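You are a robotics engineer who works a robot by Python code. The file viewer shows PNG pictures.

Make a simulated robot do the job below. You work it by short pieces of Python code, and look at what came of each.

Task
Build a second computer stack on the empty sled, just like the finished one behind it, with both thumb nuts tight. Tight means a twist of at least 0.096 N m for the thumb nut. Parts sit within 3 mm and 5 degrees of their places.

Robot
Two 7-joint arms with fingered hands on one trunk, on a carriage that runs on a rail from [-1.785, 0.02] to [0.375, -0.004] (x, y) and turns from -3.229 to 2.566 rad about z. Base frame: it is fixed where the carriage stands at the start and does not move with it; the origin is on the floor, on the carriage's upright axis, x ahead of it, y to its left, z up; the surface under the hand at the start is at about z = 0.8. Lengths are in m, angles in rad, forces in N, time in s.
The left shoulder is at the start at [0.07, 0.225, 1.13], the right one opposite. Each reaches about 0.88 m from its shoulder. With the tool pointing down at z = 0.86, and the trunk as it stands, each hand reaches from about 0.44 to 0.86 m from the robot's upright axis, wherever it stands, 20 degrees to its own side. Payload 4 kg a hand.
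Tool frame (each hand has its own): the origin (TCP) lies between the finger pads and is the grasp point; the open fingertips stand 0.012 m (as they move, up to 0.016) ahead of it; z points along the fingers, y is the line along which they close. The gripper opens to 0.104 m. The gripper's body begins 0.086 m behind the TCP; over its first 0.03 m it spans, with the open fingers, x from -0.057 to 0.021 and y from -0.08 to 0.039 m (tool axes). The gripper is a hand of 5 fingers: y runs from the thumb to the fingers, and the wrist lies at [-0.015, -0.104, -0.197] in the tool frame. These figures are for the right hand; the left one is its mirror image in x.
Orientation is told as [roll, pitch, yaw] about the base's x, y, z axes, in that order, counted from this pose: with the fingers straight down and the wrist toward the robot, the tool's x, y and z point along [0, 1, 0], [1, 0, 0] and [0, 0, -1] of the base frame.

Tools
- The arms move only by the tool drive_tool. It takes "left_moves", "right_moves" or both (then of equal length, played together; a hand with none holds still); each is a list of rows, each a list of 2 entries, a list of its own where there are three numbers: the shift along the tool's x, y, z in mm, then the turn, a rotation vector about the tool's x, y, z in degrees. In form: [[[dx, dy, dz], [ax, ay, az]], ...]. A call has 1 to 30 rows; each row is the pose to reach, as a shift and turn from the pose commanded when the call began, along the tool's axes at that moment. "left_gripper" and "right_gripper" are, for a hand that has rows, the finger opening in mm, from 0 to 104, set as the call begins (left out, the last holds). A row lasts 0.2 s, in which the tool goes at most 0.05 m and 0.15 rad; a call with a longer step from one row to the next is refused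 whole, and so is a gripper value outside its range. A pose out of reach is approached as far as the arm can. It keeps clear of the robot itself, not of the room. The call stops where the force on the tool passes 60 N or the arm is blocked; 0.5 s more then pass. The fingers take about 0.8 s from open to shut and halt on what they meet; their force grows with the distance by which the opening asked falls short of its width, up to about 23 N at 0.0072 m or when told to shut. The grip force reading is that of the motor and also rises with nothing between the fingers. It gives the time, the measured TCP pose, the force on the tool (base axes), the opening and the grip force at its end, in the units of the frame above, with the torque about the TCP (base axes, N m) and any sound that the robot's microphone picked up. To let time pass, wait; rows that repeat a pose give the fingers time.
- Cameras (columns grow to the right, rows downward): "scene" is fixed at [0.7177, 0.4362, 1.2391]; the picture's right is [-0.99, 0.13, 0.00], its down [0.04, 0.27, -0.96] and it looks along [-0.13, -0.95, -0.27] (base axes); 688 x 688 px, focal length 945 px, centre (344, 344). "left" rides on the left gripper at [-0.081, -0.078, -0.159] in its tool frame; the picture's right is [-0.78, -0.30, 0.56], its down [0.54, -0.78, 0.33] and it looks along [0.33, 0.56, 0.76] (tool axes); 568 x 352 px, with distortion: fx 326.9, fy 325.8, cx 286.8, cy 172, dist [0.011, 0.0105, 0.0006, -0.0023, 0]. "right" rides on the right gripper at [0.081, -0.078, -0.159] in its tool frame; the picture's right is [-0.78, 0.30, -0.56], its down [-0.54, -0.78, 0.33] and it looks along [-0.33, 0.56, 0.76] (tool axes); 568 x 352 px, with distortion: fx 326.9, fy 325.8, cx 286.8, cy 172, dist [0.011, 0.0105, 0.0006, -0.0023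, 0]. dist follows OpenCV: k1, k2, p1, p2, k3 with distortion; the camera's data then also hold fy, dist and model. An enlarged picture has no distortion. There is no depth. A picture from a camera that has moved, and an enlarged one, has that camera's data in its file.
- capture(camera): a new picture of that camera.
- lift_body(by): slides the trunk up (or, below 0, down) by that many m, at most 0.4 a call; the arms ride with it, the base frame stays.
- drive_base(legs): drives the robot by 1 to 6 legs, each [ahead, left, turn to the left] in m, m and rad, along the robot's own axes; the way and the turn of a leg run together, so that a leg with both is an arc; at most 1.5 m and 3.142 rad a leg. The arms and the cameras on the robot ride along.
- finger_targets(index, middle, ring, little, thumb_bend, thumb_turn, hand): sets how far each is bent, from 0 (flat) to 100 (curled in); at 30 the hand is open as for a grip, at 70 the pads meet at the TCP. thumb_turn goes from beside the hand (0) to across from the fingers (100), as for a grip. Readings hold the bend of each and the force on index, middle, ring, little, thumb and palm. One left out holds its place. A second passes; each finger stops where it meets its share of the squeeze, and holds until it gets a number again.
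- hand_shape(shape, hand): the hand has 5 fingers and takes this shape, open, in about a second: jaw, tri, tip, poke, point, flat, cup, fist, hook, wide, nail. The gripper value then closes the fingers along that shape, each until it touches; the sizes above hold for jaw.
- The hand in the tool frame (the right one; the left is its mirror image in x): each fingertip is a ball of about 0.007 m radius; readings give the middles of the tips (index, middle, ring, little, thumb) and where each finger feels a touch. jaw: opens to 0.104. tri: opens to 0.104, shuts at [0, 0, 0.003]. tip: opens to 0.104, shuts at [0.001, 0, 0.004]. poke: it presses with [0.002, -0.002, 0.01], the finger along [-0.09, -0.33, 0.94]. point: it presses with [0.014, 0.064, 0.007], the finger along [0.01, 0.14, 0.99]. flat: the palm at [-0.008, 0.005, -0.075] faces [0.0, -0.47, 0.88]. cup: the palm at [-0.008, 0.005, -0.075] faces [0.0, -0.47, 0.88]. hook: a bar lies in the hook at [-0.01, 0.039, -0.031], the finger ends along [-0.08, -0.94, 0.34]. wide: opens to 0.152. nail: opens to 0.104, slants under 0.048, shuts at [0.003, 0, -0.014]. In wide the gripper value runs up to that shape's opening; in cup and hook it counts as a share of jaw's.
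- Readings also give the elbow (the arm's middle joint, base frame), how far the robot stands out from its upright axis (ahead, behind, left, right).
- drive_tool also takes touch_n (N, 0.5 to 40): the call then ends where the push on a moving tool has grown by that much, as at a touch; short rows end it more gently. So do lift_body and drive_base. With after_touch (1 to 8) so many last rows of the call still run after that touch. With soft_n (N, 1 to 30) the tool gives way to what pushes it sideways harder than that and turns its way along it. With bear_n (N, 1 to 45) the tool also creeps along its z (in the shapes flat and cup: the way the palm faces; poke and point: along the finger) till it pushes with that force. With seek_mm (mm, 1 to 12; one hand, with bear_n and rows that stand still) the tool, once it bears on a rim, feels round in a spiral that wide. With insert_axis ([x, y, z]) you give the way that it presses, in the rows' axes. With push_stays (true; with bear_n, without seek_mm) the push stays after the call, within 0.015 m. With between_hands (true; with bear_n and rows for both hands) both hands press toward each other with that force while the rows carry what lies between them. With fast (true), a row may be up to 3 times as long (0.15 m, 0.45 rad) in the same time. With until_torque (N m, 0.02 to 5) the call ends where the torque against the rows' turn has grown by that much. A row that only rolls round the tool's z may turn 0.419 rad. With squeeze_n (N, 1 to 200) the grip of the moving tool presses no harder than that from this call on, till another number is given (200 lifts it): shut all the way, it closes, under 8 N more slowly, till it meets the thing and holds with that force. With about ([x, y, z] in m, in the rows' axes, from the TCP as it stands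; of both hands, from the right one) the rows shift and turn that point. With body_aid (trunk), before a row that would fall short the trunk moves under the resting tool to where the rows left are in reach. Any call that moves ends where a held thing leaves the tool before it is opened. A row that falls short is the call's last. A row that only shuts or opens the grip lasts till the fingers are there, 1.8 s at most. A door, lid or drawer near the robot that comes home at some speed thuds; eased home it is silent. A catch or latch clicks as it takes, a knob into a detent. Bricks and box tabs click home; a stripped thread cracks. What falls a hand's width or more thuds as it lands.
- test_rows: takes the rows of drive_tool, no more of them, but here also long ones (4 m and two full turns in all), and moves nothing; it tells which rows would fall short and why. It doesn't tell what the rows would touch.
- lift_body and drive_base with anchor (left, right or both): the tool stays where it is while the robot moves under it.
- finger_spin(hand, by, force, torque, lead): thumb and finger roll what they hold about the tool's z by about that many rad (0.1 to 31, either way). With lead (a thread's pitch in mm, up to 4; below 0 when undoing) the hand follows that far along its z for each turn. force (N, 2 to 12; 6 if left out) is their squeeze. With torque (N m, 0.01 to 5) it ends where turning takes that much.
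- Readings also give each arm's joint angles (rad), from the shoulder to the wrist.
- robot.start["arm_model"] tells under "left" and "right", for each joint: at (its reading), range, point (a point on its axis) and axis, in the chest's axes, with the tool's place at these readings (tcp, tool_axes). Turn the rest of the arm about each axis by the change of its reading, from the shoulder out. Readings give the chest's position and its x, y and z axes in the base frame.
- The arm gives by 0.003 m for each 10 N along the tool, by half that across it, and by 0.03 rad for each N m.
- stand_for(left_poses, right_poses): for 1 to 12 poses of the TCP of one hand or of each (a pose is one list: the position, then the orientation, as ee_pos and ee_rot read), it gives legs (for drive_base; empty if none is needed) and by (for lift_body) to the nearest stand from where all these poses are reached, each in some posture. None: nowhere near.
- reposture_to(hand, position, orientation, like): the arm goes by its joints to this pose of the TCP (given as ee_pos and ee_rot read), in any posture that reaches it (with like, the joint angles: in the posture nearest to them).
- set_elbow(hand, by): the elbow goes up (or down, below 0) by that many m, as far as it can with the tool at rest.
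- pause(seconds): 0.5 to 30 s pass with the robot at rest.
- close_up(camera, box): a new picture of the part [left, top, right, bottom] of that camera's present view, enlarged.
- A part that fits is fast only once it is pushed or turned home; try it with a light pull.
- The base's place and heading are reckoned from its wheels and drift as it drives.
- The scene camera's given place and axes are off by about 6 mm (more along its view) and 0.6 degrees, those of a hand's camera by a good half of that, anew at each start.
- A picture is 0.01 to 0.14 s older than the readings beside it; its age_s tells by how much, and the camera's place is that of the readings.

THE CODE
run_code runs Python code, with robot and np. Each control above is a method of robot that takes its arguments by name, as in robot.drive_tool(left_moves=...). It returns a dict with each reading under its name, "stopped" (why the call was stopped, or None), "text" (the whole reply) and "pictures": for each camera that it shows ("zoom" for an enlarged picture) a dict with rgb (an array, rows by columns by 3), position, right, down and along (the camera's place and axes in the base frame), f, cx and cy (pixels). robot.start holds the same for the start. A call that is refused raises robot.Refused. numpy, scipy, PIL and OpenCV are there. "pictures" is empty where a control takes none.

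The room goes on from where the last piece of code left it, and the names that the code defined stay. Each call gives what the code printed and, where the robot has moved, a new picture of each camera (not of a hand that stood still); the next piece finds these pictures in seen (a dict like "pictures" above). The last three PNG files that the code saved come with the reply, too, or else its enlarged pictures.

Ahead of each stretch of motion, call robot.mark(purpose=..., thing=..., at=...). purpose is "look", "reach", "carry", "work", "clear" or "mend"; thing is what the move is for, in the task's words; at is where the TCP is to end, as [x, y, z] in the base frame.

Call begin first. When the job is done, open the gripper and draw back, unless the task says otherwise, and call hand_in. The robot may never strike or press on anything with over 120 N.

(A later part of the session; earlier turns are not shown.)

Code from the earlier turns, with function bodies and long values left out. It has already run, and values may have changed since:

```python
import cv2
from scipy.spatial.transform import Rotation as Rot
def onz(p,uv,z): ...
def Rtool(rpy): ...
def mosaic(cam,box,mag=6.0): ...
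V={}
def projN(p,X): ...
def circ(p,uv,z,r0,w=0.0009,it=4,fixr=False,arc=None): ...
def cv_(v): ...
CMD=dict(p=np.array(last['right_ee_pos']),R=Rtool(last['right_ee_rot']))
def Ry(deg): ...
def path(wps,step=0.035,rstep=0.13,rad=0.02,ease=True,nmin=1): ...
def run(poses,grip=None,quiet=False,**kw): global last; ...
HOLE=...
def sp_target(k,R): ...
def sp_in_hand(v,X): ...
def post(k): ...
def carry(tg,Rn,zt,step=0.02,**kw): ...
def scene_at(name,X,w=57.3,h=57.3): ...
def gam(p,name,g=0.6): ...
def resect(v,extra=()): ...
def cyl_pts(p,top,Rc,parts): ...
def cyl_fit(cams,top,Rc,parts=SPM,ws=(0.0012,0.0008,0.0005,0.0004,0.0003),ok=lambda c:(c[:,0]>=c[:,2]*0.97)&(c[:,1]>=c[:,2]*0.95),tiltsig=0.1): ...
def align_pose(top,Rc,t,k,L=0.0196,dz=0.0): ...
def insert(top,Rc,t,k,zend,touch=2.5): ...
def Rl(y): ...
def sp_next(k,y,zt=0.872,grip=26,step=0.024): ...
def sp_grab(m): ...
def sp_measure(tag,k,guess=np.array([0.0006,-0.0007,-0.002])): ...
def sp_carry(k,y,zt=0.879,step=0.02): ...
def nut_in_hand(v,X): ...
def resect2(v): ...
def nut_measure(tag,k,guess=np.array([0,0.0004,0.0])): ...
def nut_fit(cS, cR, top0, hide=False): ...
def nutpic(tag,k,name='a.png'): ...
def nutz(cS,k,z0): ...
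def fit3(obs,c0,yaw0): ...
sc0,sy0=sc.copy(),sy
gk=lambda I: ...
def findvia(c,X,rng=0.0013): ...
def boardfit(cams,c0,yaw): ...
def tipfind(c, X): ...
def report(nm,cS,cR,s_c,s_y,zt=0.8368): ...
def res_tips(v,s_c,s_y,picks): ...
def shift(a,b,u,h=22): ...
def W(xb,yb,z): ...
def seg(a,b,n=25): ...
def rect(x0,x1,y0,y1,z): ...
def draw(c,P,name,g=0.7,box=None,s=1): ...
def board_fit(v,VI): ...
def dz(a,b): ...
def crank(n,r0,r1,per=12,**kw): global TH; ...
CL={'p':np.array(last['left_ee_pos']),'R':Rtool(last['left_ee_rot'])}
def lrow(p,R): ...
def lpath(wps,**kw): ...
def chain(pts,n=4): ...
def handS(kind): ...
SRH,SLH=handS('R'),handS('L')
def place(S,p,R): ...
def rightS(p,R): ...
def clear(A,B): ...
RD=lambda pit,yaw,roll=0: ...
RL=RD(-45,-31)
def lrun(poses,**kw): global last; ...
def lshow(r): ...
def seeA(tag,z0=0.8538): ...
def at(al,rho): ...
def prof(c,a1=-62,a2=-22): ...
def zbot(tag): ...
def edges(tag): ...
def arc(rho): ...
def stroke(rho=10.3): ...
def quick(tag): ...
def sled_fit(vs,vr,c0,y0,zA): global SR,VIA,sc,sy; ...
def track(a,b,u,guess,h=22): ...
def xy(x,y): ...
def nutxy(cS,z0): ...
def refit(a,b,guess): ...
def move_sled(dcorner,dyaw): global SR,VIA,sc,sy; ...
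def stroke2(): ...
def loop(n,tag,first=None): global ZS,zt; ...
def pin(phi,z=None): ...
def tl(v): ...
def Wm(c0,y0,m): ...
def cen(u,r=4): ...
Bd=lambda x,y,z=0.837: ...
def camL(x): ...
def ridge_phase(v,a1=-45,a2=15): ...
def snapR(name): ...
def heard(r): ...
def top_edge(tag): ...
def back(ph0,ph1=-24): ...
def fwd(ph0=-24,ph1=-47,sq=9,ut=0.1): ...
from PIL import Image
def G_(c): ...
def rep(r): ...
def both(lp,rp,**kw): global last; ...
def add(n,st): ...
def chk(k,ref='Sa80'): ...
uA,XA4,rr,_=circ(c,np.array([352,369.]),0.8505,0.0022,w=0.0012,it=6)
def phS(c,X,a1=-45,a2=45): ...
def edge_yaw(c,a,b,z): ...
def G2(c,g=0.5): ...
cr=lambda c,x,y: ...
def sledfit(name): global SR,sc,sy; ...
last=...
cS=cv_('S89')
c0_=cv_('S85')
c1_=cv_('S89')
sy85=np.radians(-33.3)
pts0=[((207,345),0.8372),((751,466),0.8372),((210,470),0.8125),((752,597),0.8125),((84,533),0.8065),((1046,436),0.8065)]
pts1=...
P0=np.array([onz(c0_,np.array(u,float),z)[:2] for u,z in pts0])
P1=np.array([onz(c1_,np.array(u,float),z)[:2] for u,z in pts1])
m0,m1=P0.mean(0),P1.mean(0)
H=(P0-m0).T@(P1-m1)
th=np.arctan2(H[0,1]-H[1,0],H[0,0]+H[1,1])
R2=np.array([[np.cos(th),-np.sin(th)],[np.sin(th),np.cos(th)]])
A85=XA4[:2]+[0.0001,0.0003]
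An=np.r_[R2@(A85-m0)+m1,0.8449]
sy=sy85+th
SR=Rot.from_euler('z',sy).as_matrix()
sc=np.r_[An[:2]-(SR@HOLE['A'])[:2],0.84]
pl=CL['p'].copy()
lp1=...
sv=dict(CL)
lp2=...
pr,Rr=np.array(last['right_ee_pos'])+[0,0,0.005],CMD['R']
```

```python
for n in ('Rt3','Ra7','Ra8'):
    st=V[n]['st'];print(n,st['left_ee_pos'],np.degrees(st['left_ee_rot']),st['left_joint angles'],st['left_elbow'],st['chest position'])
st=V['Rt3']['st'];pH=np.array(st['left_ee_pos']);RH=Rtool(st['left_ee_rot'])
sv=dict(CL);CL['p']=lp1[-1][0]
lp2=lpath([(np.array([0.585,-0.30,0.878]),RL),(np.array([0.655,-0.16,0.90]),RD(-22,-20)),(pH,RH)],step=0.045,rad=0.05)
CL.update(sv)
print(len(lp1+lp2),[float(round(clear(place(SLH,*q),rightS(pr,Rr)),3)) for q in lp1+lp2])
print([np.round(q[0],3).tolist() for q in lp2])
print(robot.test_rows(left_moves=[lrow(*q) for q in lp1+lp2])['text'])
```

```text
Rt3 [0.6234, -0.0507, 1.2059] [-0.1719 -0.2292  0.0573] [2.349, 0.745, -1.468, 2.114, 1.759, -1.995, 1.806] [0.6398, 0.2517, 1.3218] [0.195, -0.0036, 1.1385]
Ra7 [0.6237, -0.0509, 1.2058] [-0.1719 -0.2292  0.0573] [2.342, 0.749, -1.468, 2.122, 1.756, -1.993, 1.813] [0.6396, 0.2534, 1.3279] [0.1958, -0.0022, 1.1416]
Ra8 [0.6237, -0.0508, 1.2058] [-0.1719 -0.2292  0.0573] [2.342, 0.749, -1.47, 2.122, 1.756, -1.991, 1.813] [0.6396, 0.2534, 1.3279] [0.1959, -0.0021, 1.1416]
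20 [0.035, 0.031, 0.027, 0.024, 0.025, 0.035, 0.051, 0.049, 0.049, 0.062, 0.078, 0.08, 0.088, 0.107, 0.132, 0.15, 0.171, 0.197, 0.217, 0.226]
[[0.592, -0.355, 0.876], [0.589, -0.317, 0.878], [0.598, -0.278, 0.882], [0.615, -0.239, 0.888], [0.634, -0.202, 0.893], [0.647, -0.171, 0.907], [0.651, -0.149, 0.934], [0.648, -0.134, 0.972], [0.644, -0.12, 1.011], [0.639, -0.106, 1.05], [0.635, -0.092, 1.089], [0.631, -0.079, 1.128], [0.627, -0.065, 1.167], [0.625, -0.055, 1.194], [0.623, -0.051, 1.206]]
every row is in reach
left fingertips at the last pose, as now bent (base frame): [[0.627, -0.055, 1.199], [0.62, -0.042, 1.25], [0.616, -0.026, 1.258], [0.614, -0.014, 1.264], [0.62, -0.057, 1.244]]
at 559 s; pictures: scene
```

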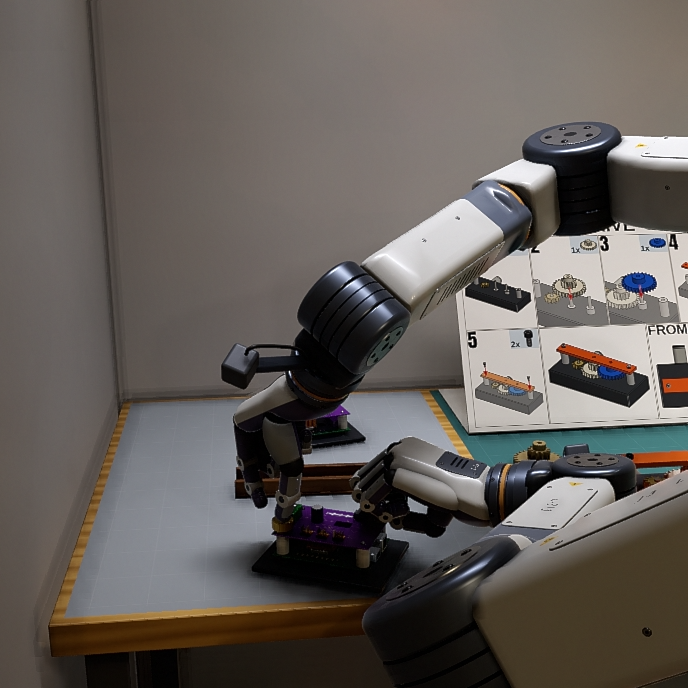

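```python
robot.mark(purpose="clear", thing="sled", at=pH.tolist())
pc,Rc_=CMD['p'].copy(),CMD['R'].copy()
rp=[(pc+[0,0,z],Rc_) for z in (0.0,0.002,0.006,0.010,0.012)]
r=both(lp1+lp2,rp);lshow(r);rep(r)
V['S90']=mosaic('scene',[235,470,425,610],6.0);cS=cv_('S90');Image.fromarray(G_(cS)).save('b.png')
o=sledfit('S90');print('phases',phS(cS,o[0]),phS(cS,o[1]))
```

```text
t 563.4 stopped: None | Lpos [0.6227, -0.0552, 1.2031] [-0.4  0.  -0.2] cmd [ 0.6234 -0.0507  1.2059] F [0.4, -0.2, -0.4] ff [0.0, 0.1, 0.0, 0.2, 0.1, 0.1] tip [-0.0028, -0.0007, 0.0022] touch None q [2.452, 0.749, -1.625, 2.149, 1.784, -1.871, 1.819] elbow [0.6223, 0.2632, 1.352] | R [0.6838, -0.39, 0.8723] [-0.3, -0.1, -0.4] ['heard: pop']
None phi -31.1 p [0.6838, -0.39, 0.8723] F [-0.3, -0.1, -0.4] T [0.0, -0.01, -0.01] ff [0.1, 0.0, 0.0, 0.0, 0.1, 0.1] gap 0.0216 tips [-0.0002, 0.017, 0.0037] [-0.0005, -0.0193, 0.0031] ['heard: pop']
A [ 0.674  -0.3782  0.8505] 2.26
C [ 0.5791 -0.3876  0.8502] 2.26
span 0.0954 sled [ 0.6266 -0.3826  0.84  ] -27.36273007023507 from start mm 38.5 deg -7.3
phases (8.4, 2.4) (5.5, 1.7)
at 563 s; pictures: scene, right, left, b.png
```

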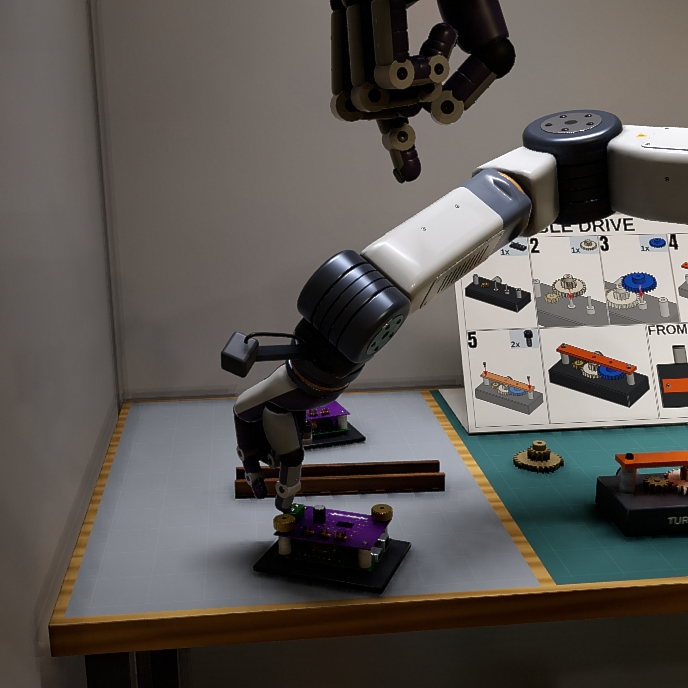

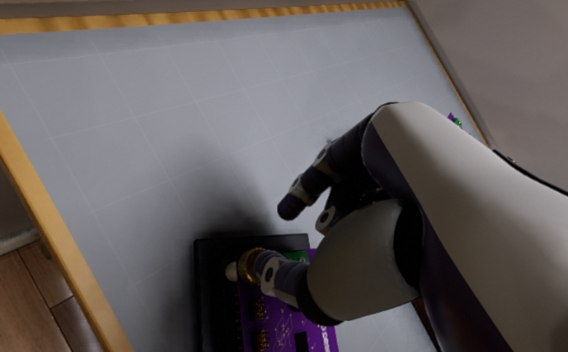

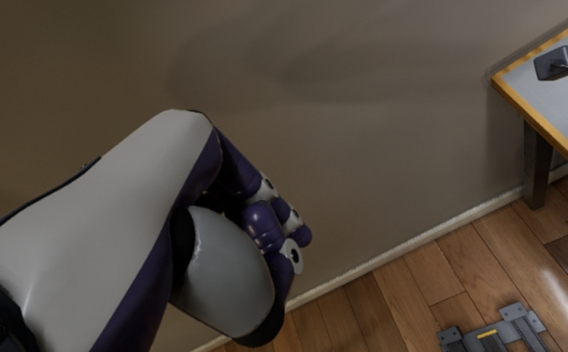

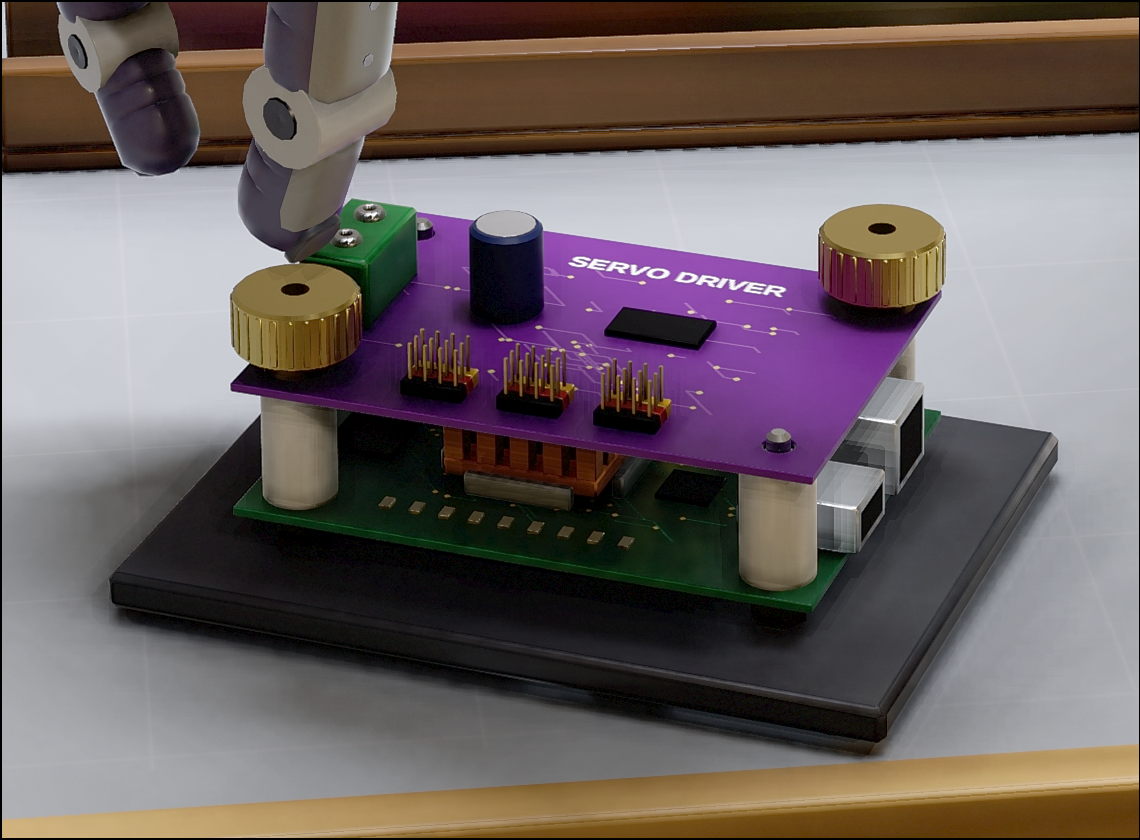

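```python
CMD['p']=np.array(last['right_ee_pos'])
robot.mark(purpose="mend", thing="sled", at=[float(post('A')[0]),float(post('A')[1]),0.859])
r=run(path([pin(-29,0.868),pin(-27,0.8595)],step=0.01,rad=0.005),grip=22,quiet=True);rep(r)
nh=chk('91','Sa91')
```

```text
None phi -26.8 p [0.6754, -0.3782, 0.8581] F [-0.8, -1.1, 0.0] T [0.0, 0.04, -0.03] ff [0.0, 0.0, 0.0, 0.0, 0.1, 0.0] gap 0.0225 tips [-0.0001, 0.0192, 0.0043] [-0.0005, -0.0193, 0.0031] []
phase 8.4 nut [-1.6 -0.4  7.8] [838.14, 839.22, 841.46, 850.02, 851.1] board/plate [[0.02, -0.03], [0.04, -0.01]]
at 565 s; pictures: scene, right, 1425_zoom.png, 1426_zoom.png
```

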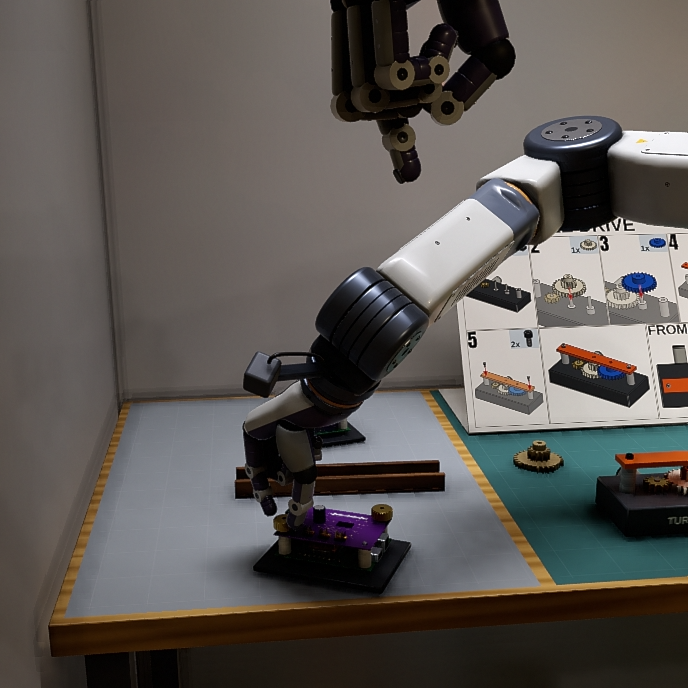

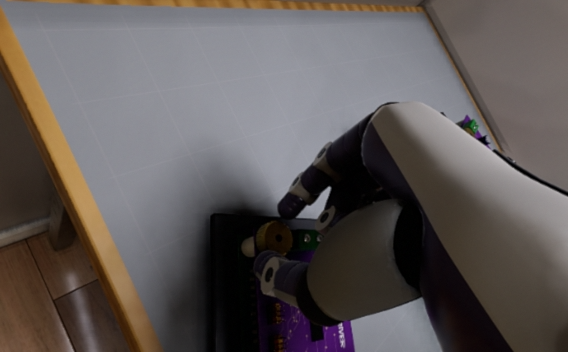

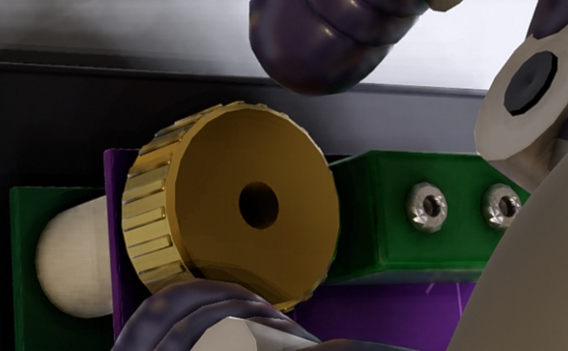

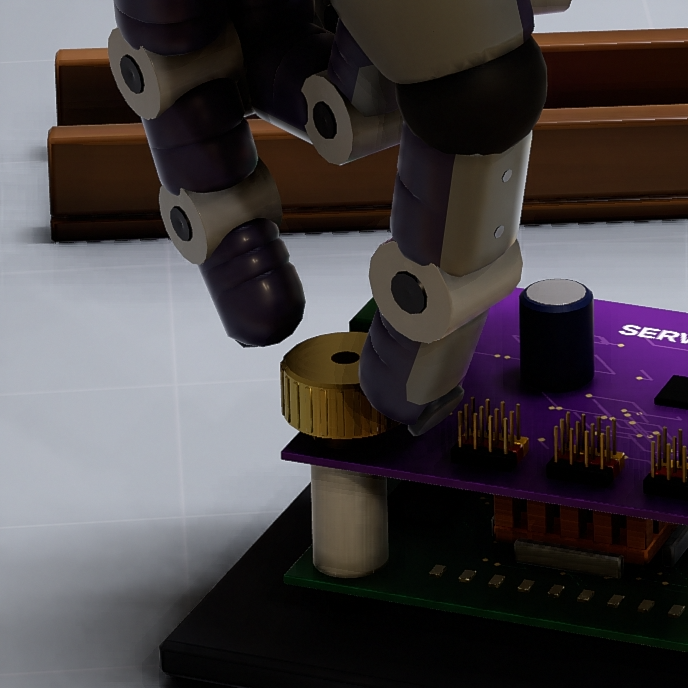

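```python
CMD['p']=CMD['p']-CMD['R']@np.array([-1.9,-0.1,0])*0.001
ZP=0.8524
r=run([pin(-28,0.857),pin(-28,0.854),pin(-28),pin(-28)],quiet=True);rep(r)
snapR('Ra92');ph,_,nh=ridge_phase('Ra92',-50,-5);print(ph,nh)
if abs(nh[0]-0.4)<2 and abs(nh[1])<2 and not r['stopped']:
    CMD['p']=CMD['p']-CMD['R']@np.array([nh[0]-0.4,nh[1]+0.4,0])*0.001*0.7
    r=run([pin(-28)]*4,grip=6,squeeze_n=9,quiet=True);rep(r);print(r.get('right_touch'))
    nh=chk('93','Sa91')
```

```text
None phi -27.8 p [0.6731, -0.3782, 0.8516] F [0.3, -0.6, 1.3] T [0.0, 0.03, 0.01] ff [0.0, 0.1, 0.0, 0.0, 0.4, 0.1] gap 0.0227 tips [-0.0001, 0.0192, 0.0043] [-0.0006, -0.0178, 0.0023] ['heard: snap']
8.3 [0.1 0.4 1.3]
None phi -27.8 p [0.6746, -0.3794, 0.8521] F [0.9, -0.1, 0.3] T [-0.03, -0.01, -0.01] ff [3.7, 0.1, 0.0, 0.0, 3.7, 0.0] gap 0.0147 tips [0.0003, 0.0154, 0.0042] [0.0012, -0.0156, 0.0033] ['heard: pop']
[[0.0005, 0.0097, 0.0051], None, None, None, [0.0003, -0.01, 0.0027]]
phase 8.3 nut [ 0.4 -0.4  1.7] [838.16, 839.28, 841.46, 841.9, 850.04, 851.1] board/plate [[0.02, -0.12], [0.06, -0.02]]
at 567 s; pictures: scene, right, 1429_zoom.png, 1431_zoom.png, 1432_zoom.png
```

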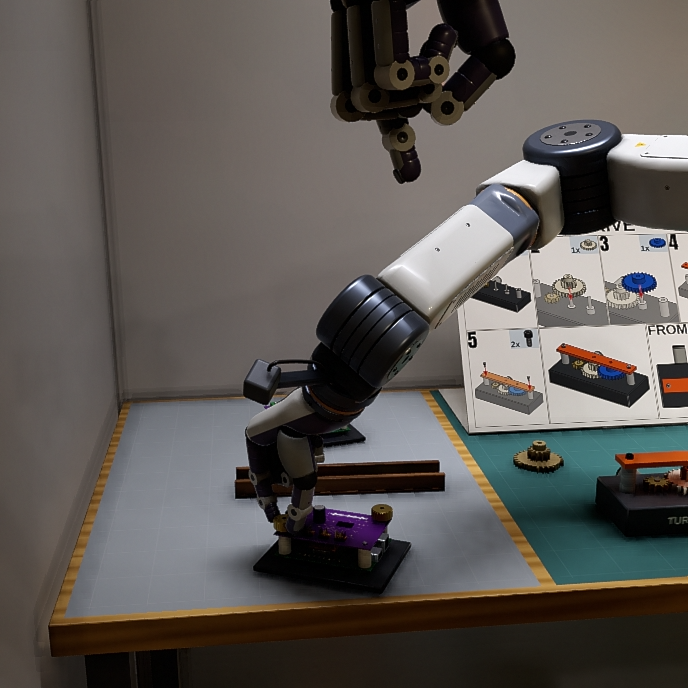

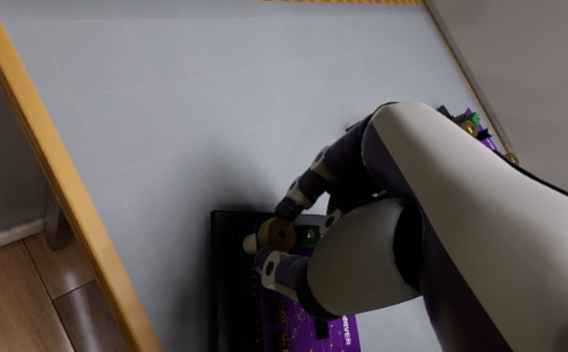

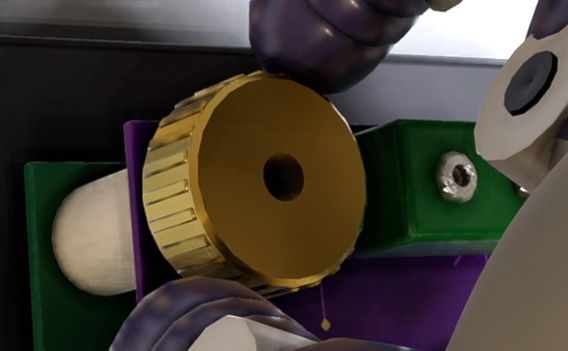

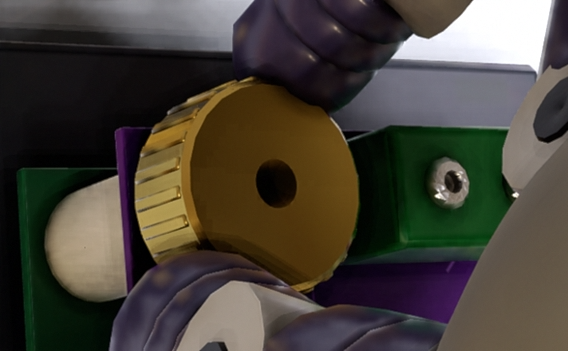

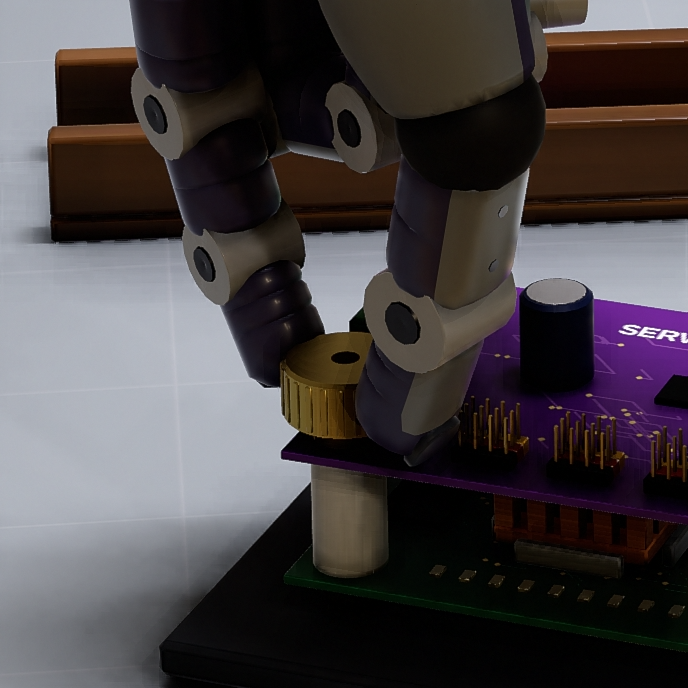

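```python
pc=CMD['p'].copy();yaw_=np.degrees(sy)-28;dv=np.array([0.029,-0.017,0])
robot.mark(purpose="mend", thing="sled", at=(pc+dv).tolist())
ps=[(pc-[0,0,0.0008],Ry(yaw_))]*2+[(pc-[0,0,0.0008]+dv*s,Ry(yaw_-4*s)) for s in (0.05,0.16,0.31,0.47,0.63,0.78,0.91,1.0,0.98)]
r=run(ps,grip=4,squeeze_n=11,quiet=True);rep(r);print(r.get('right_touch'))
V['S94']=mosaic('scene',[205,470,400,605],6.0);cS=cv_('S94');Image.fromarray(G_(cS)).save('b.png')
snapR('Ra94');ph,_,nh=ridge_phase('Ra94',-50,-5);print(ph,nh)
```

```text
stopped in row 10 (right hand): the held thing left the tool; the commanded pose is now the measured one phi -31.4 p [0.6982, -0.3928, 0.8498] F [0.6, 0.3, -0.5] T [-0.02, -0.03, 0.0] ff [0.1, 0.0, 0.0, 0.0, 0.0, 0.1] gap 0.0074 tips [0.002, 0.0047, 0.0023] [0.002, -0.0074, 0.0009] []
None
7.3 [ 2.6  2.5 -0.3]
at 574 s; pictures: scene, right, b.png
```

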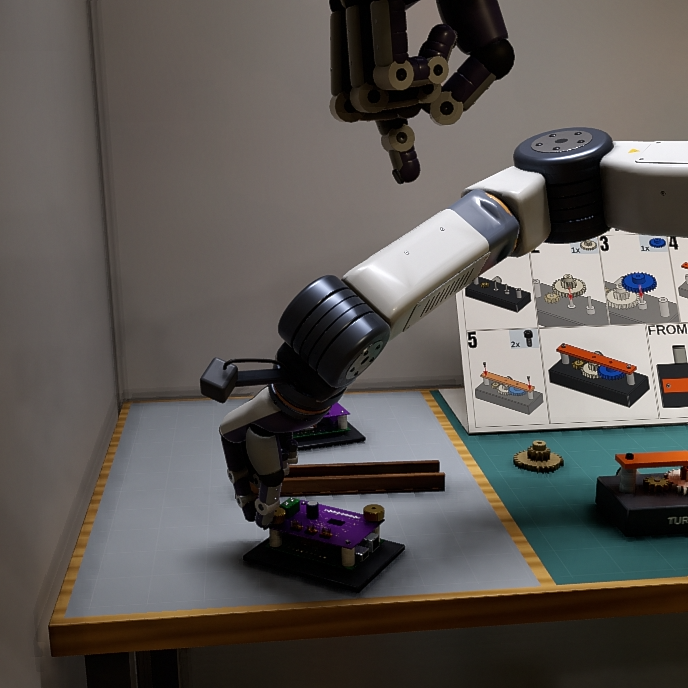

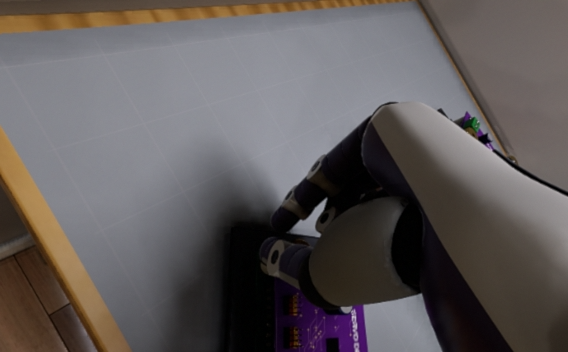

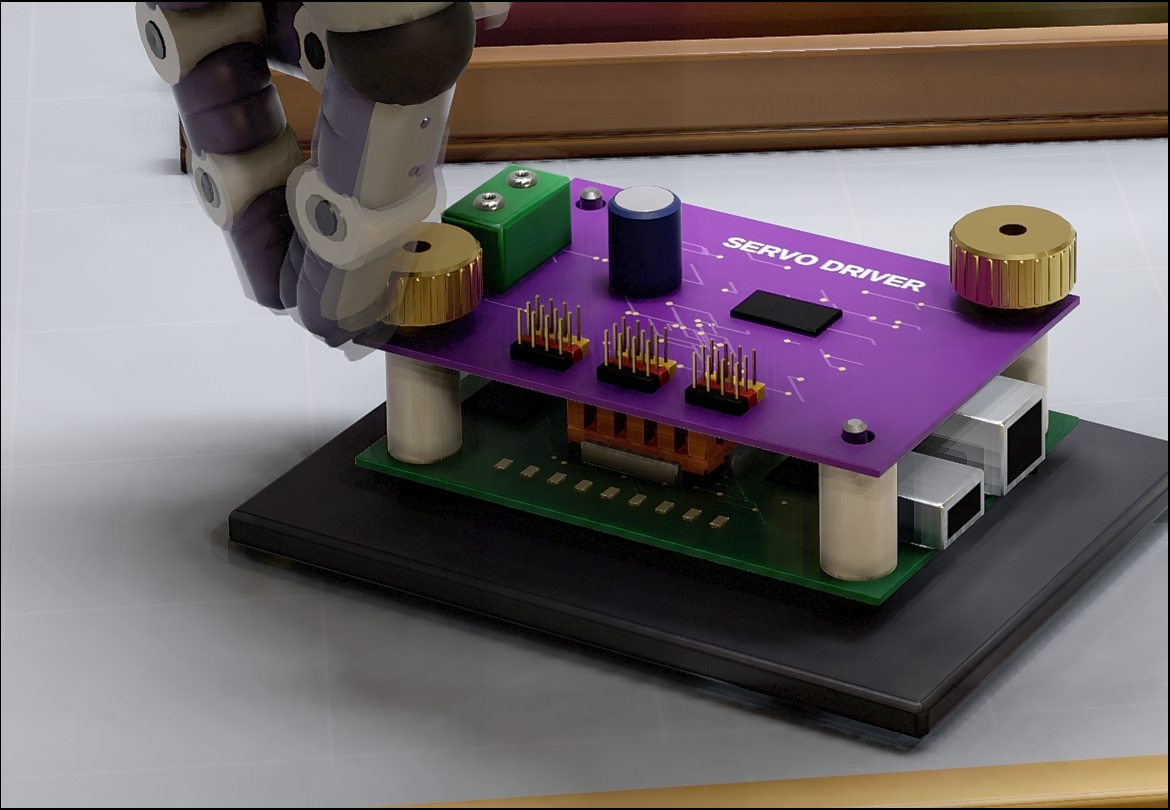

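```python
V['S95']=mosaic('scene',[205,470,410,605],6.0);cS=cv_('S95');Image.fromarray(G_(cS)).save('b.png')
uC,XC,rr,_=circ(cS,np.array([1012,229.]),0.8502,0.0022,w=0.0012,it=6)
uA,XA,rr,_=circ(cS,np.array([417,246.]),0.8505,0.0022,w=0.0012,it=6);print(XA,XC,np.linalg.norm((XA-XC)[:2]))
d=(XA-XC)[:2];sy=np.arctan2(d[1],d[0])-np.arctan2(0.052,0.08);SR=Rot.from_euler('z',sy).as_matrix()
sc=np.r_[XC[:2]+[0.0001,0.0003]-(SR@HOLE['C'])[:2],0.84]
print('sled',sc,np.degrees(sy),'from start mm',np.round((sc-sc0)[:2]*1000,1),'deg',round(np.degrees(sy-sy0),1),'C phase',phS(cS,XC))
im=G_(cS).copy()
for X in [W(x,y,0.8372) for x in(-47,47) for y in(-33,33)]+[np.r_[post(k)[:2],0.8505] for k in 'AC']+[np.r_[post(k)[:2],0.8393] for k in 'BD']:
    u=projN(cS,X);cv2.circle(im,(int(u[0]),int(u[1])),3,(255,255,0),1)
Image.fromarray(im).save('b.png')
```

```text
[ 0.6821 -0.395   0.8505] [ 0.5869 -0.3883  0.8502] 0.09542086451956573
sled [ 0.6346 -0.3913  0.84  ] -37.035891543108534 from start mm [-28.   5.] deg -16.9 C phase (11.1, 2.2)
at 579 s; pictures: b.png
```

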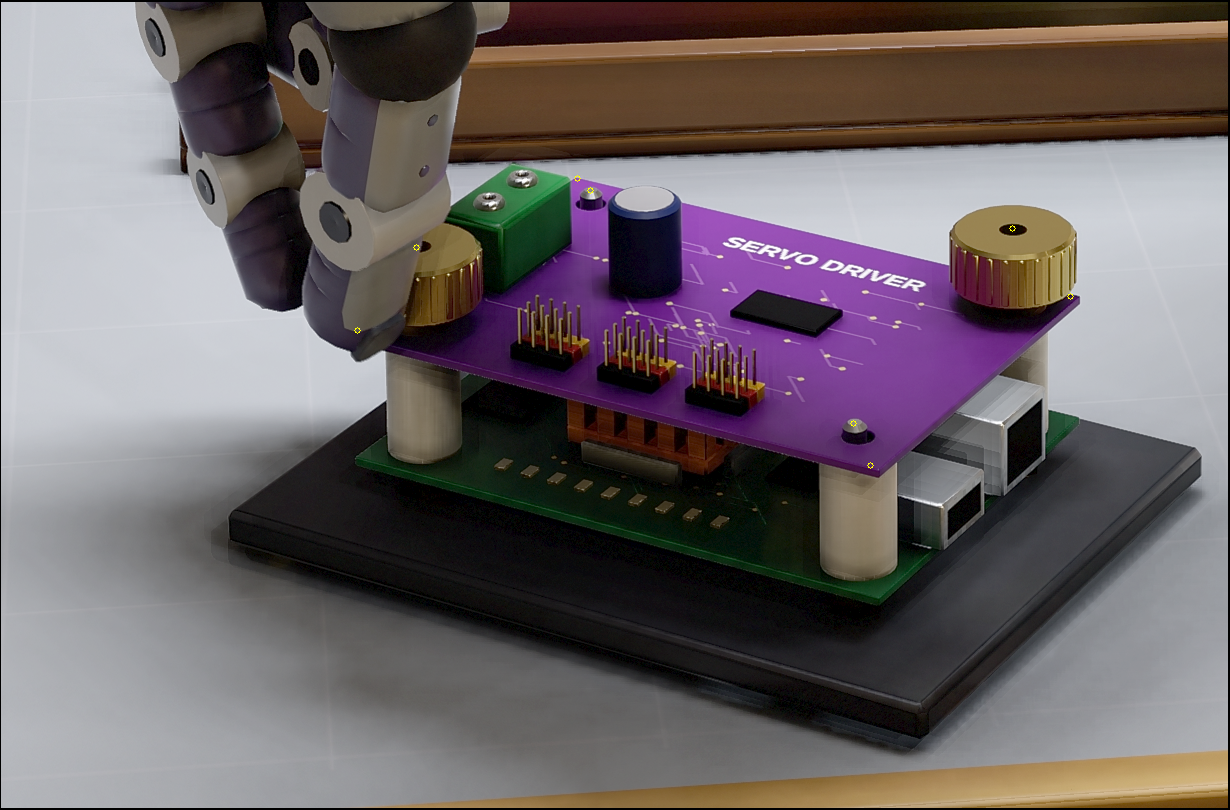

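```python
CMD['p']=np.array(last['right_ee_pos']);CMD['R']=Rtool(last['right_ee_rot']);pc,Rc_=CMD['p'].copy(),CMD['R'].copy()
def pinC(yaw,z):
    R_=Ry(yaw);return (np.r_[post('C')[:2],z]+R_@[-0.0003,0.0003,0],R_)
robot.mark(purpose="mend", thing="sled", at=[float(post('C')[0]),float(post('C')[1]),0.86])
r=run([(pc+[0.002,0.001,0.004],Rc_),(pc+[0.003,0.001,0.012],Rc_),(pc+[0.0,0.001,0.021],Ry(-56))],quiet=True);rep(r)
if r['stopped']: CMD['p']=np.array(r['right_ee_pos']);CMD['R']=Rtool(r['right_ee_rot'])
if r['right_ee_pos'][2]>0.864:
    r=run(path([pinC(-24,0.875),pinC(-22,0.861)],step=0.025,rad=0.012),grip=25,quiet=True);rep(r)
def seeC(k,a1=-50,a2=-5):
    snapR('Rc'+k);ph,_,nh=ridge_phase('Rc'+k,a1,a2);print('C phase',ph,'nut',nh);return nh
nh=seeC('96');print(r['right_joint angles'],r['right_elbow'])
```

```text
None phi -19.1 p [0.6982, -0.3928, 0.8727] F [-0.1, -0.3, -0.2] T [0.0, -0.01, -0.01] ff [0.0, 0.0, 0.0, 0.1, 0.0, 0.1] gap 0.0023 tips [0.0013, 0.0096, 0.0048] [0.0, -0.0102, 0.0028] []
None phi 15.0 p [0.5869, -0.389, 0.8618] F [-0.2, 0.4, -0.6] T [0.04, -0.02, 0.05] ff [0.0, 0.0, 0.0, 0.1, 0.0, 0.1] gap 0.0264 tips [0.0001, 0.0194, 0.004] [0.0001, -0.0204, 0.0034] []
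C phase 14.2 nut [-0.2 -0.  11.3]
[1.621, 0.794, -1.932, 2.053, 0.782, -1.066, 1.403] [0.2449, -0.558, 1.1581]
at 583 s; pictures: scene, right, 1447_zoom.png
```

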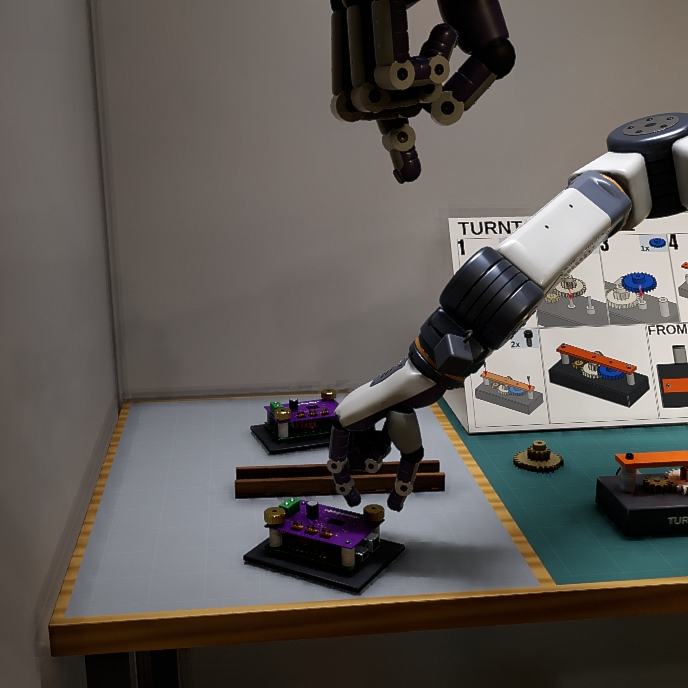

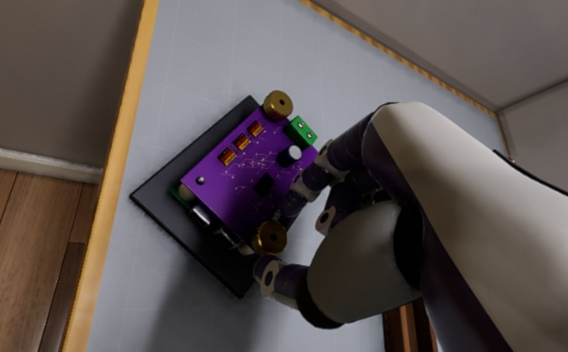

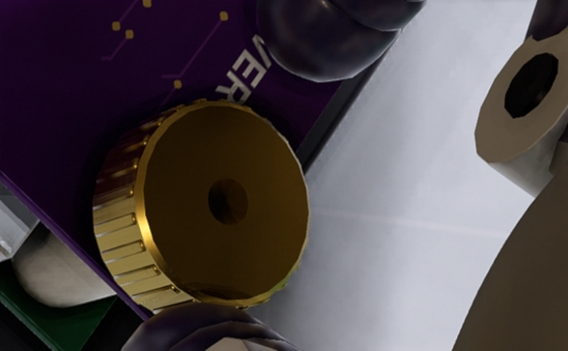

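```python
r=run([pinC(-22,z) for z in (0.857,0.853,0.851,0.851)],quiet=True);rep(r)
nh=seeC('97')
CMD['p']=CMD['p']-CMD['R']@np.array([nh[0]-0.2,nh[1],0])*0.001*0.7
r=run([pinC(-22,0.851)]*3,grip=8,squeeze_n=4,quiet=True);rep(r);print(r.get('right_touch'))
pc=CMD['p'].copy();dv=np.array([0.0235,-0.015,0])
robot.mark(purpose="mend", thing="sled", at=(pc+dv).tolist())
r=run([(pc+dv*s,Ry(-22+3*s)) for s in (0.08,0.24,0.43,0.62,0.8,0.93,1.0)],quiet=True);rep(r);print(r.get('right_touch'))
V['S98']=mosaic('scene',[205,470,410,605],6.0);cS=cv_('S98');Image.fromarray(G_(cS)).save('b.png')
nh=seeC('98')
```

```text
None phi 15.0 p [0.5876, -0.3885, 0.8497] F [-0.1, 0.3, -0.5] T [0.0, 0.03, 0.0] ff [0.0, 0.0, 0.0, 0.1, 0.0, 0.0] gap 0.0264 tips [0.0001, 0.0194, 0.004] [0.0001, -0.0204, 0.0034] []
C phase 14.0 nut [ 1.  -1.6 -0.4]
None phi 15.0 p [0.5874, -0.3881, 0.8494] F [1.5, -1.0, -0.1] T [0.01, -0.02, 0.01] ff [4.7, 0.0, 0.1, 0.0, 2.3, 0.1] gap 0.0185 tips [0.0004, 0.0149, 0.0037] [-0.0005, -0.0164, 0.0027] []
[[-0.0004, 0.0108, 0.0042], None, None, None, [0.0008, -0.0092, 0.0021]]
None phi 18.1 p [0.6088, -0.4011, 0.8514] F [-4.4, 0.6, 0.4] T [0.01, 0.02, 0.03] ff [0.7, 0.0, 0.0, 0.1, 5.7, 0.1] gap 0.0145 tips [0.0006, 0.0099, 0.0035] [0.0, -0.0211, 0.0042] []
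[[0.001, 0.0041, 0.0025], None, None, None, [-0.0002, -0.015, 0.0034]]
C phase 0.0 nut [ -14.2 -972.6    5.4]
at 587 s; pictures: scene, right, b.png
```

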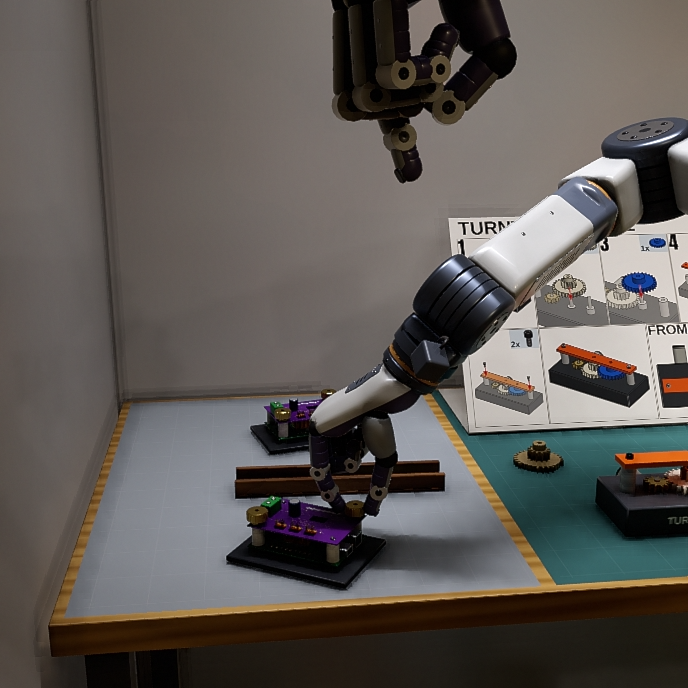

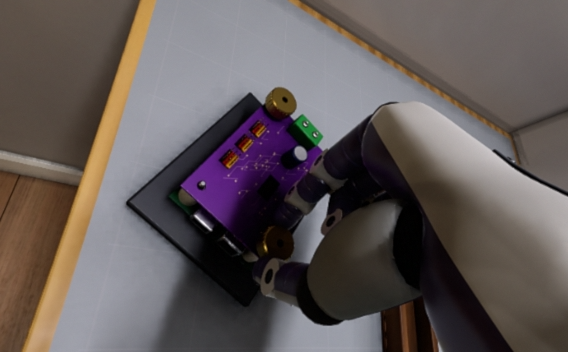

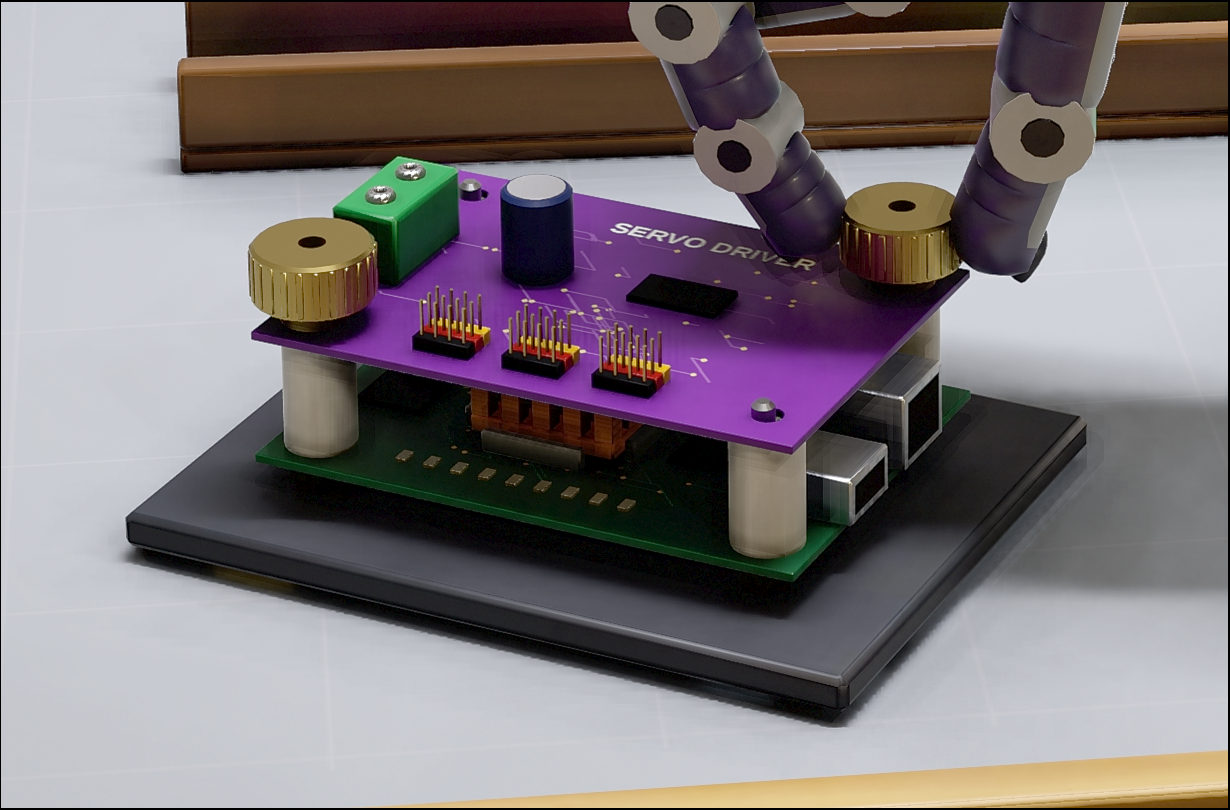

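```python
def sledset(name,uA,uC):
    global sc,sy,SR
    c=cv_(name)
    _,XC,_,_=circ(c,np.array(uC,float),0.8502,0.0022,w=0.0012,it=6);_,XA,_,_=circ(c,np.array(uA,float),0.8505,0.0022,w=0.0012,it=6)
    d=(XA-XC)[:2];sy=np.arctan2(d[1],d[0])-np.arctan2(0.052,0.08);SR=Rot.from_euler('z',sy).as_matrix()
    sc=np.r_[(XA+XC)[:2]/2+[0.0001,0.0003],0.84]
    a,cc=phS(c,XA),phS(c,XC)
    print('span',round(np.linalg.norm(d),4),'A',XA,'C',XC,'yaw',round(np.degrees(sy),1),'from start mm',np.round((sc-sc0)[:2]*1000,1),'deg',round(np.degrees(sy-sy0),1),'knurl on sled A',round((a[0]-np.degrees(sy))%15,1),'C',round((cc[0]-np.degrees(sy))%15,1))
sledset('S90',(294,290),(881,228));sledset('S98',(311,241),(901,205))
```

```text
span 0.0954 A [ 0.674  -0.3782  0.8505] C [ 0.5791 -0.3876  0.8502] yaw -27.4 from start mm [-36.   13.7] deg -7.3 knurl on sled A 5.8 C 2.9
span 0.0954 A [ 0.6987 -0.399   0.8505] C [ 0.6033 -0.3996  0.8502] yaw -32.6 from start mm [-11.5  -2.7] deg -12.5 knurl on sled A 5.6 C 3.6
at 587 s; pictures: none, as the robot has not moved
```

```python
robot.mark(purpose="reach", thing="thumb nut", at=[float(post('C')[0]),float(post('C')[1]),0.8515])
CMD['p']=CMD['p']+[0,0,0.0]
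Y=np.degrees(sy)
r=run(path([pinC(-27,0.8535),pinC(Y-31,0.853)],rstep=0.14,rad=0.002),grip=24,quiet=True);rep(r)
nh=seeC('99')
```

```text
None phi -31.0 p [0.6019, -0.4003, 0.8539] F [0.0, 0.0, 0.9] T [0.0, -0.01, 0.0] ff [0.9, 0.1, 0.0, 0.1, 0.0, 0.1] gap 0.0235 tips [0.0006, 0.0157, 0.0029] [-0.001, -0.0237, 0.0039] []
C phase 5.1 nut [1.2 0.6 3.7]
at 589 s; pictures: scene, right, 1460_zoom.png
```

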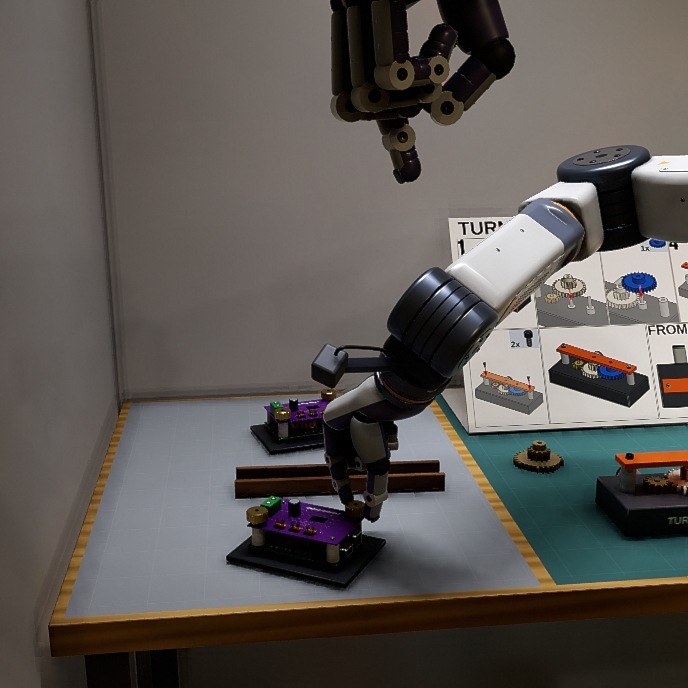

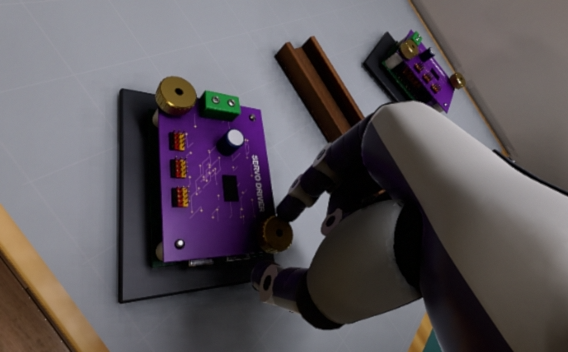

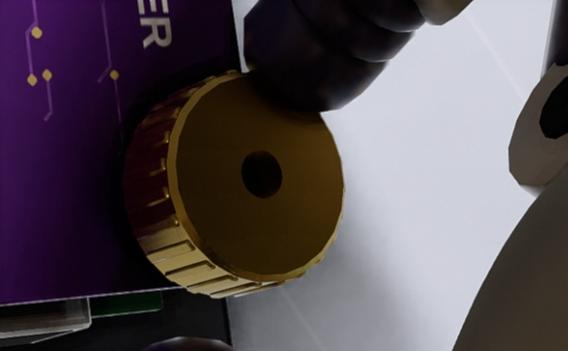

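```python
robot.mark(purpose="work", thing="thumb nut", at=[float(post('C')[0]),float(post('C')[1]),0.850])
CMD['p']=CMD['p']-CMD['R']@np.array([0.9,0.8,0])*0.001
ZC=0.8508
r=run([pinC(Y-33,ZC)]*5,grip=4,squeeze_n=16,quiet=True);rep(r);print(r.get('right_touch'),'F tool',np.round(CMD['R'].T@r['right_contact_force'],1))
nh=seeC('100')
```

```text
None phi -32.8 p [0.6045, -0.3988, 0.851] F [1.9, 2.0, -0.6] T [-0.01, -0.04, 0.03] ff [11.3, 0.1, 0.0, 0.0, 12.3, 0.0] gap 0.0157 tips [0.0015, 0.0145, 0.0026] [-0.0003, -0.0144, 0.0027] []
[[-0.0016, 0.0107, 0.0032], None, None, None, [0.0001, -0.0084, 0.0031]] F tool [ 2.6 -1.   0.6]
C phase 4.7 nut [-1.4  0.3  0.9]
at 591 s; pictures: scene, right, 1463_zoom.png
```

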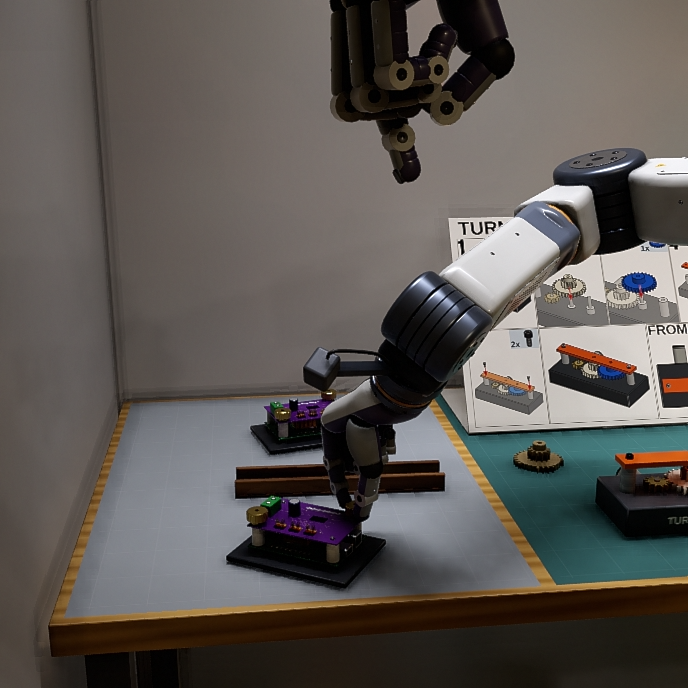

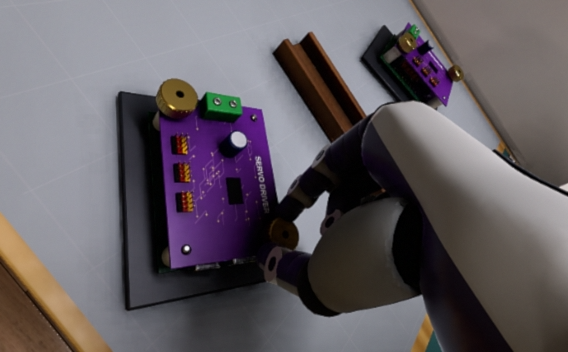

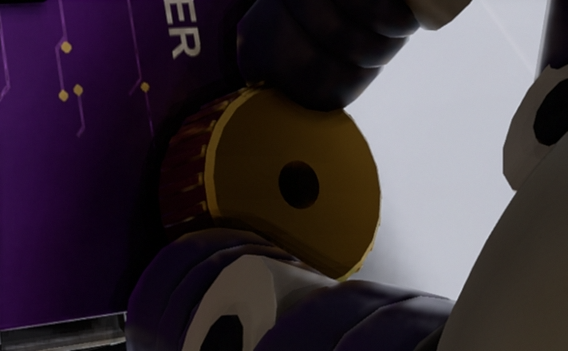

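```python
CMD['p']=CMD['p']-CMD['R']@np.array([-1.3,-0.2,0])*0.001
r=run([pinC(Y-a,ZC) for a in (33,35,40,46,52,58)],grip=3,squeeze_n=16,bear_n=4.5,until_torque=0.14,quiet=True);rep(r);r101=r
print(r.get('right_touch'),'F tool',np.round(Rtool(r['right_ee_rot']).T@r['right_contact_force'],1))
nh=seeC('101')
V['S101']=mosaic('scene',[225,485,339,599],6.0);c=cv_('S101');_,XA_,_,_=circ(c,projN(c,np.r_[post('A')[:2],0.8505]),0.8505,0.0022,w=0.002,it=7);print('A moved mm',np.round((XA_-post('A'))[:2]*1000,1))
```

```text
None phi -57.7 p [0.6066, -0.3997, 0.8506] F [6.2, -0.3, 4.0] T [-0.01, 0.0, 0.09] ff [15.3, 0.1, 0.0, 0.0, 13.4, 0.0] gap 0.0162 tips [0.0001, 0.0138, 0.0027] [0.001, -0.0128, 0.0023] []
[[-0.0009, 0.0116, 0.0031], None, None, None, [-0.0004, -0.0081, 0.0032]] F tool [ 6.2  0.3 -3.9]
C phase 4.7 nut [-2.9  0.8 -0.3]
A moved mm [-0.8 -0.6]
at 593 s; pictures: scene, right, 1466_zoom.png, 1467_zoom.png
```

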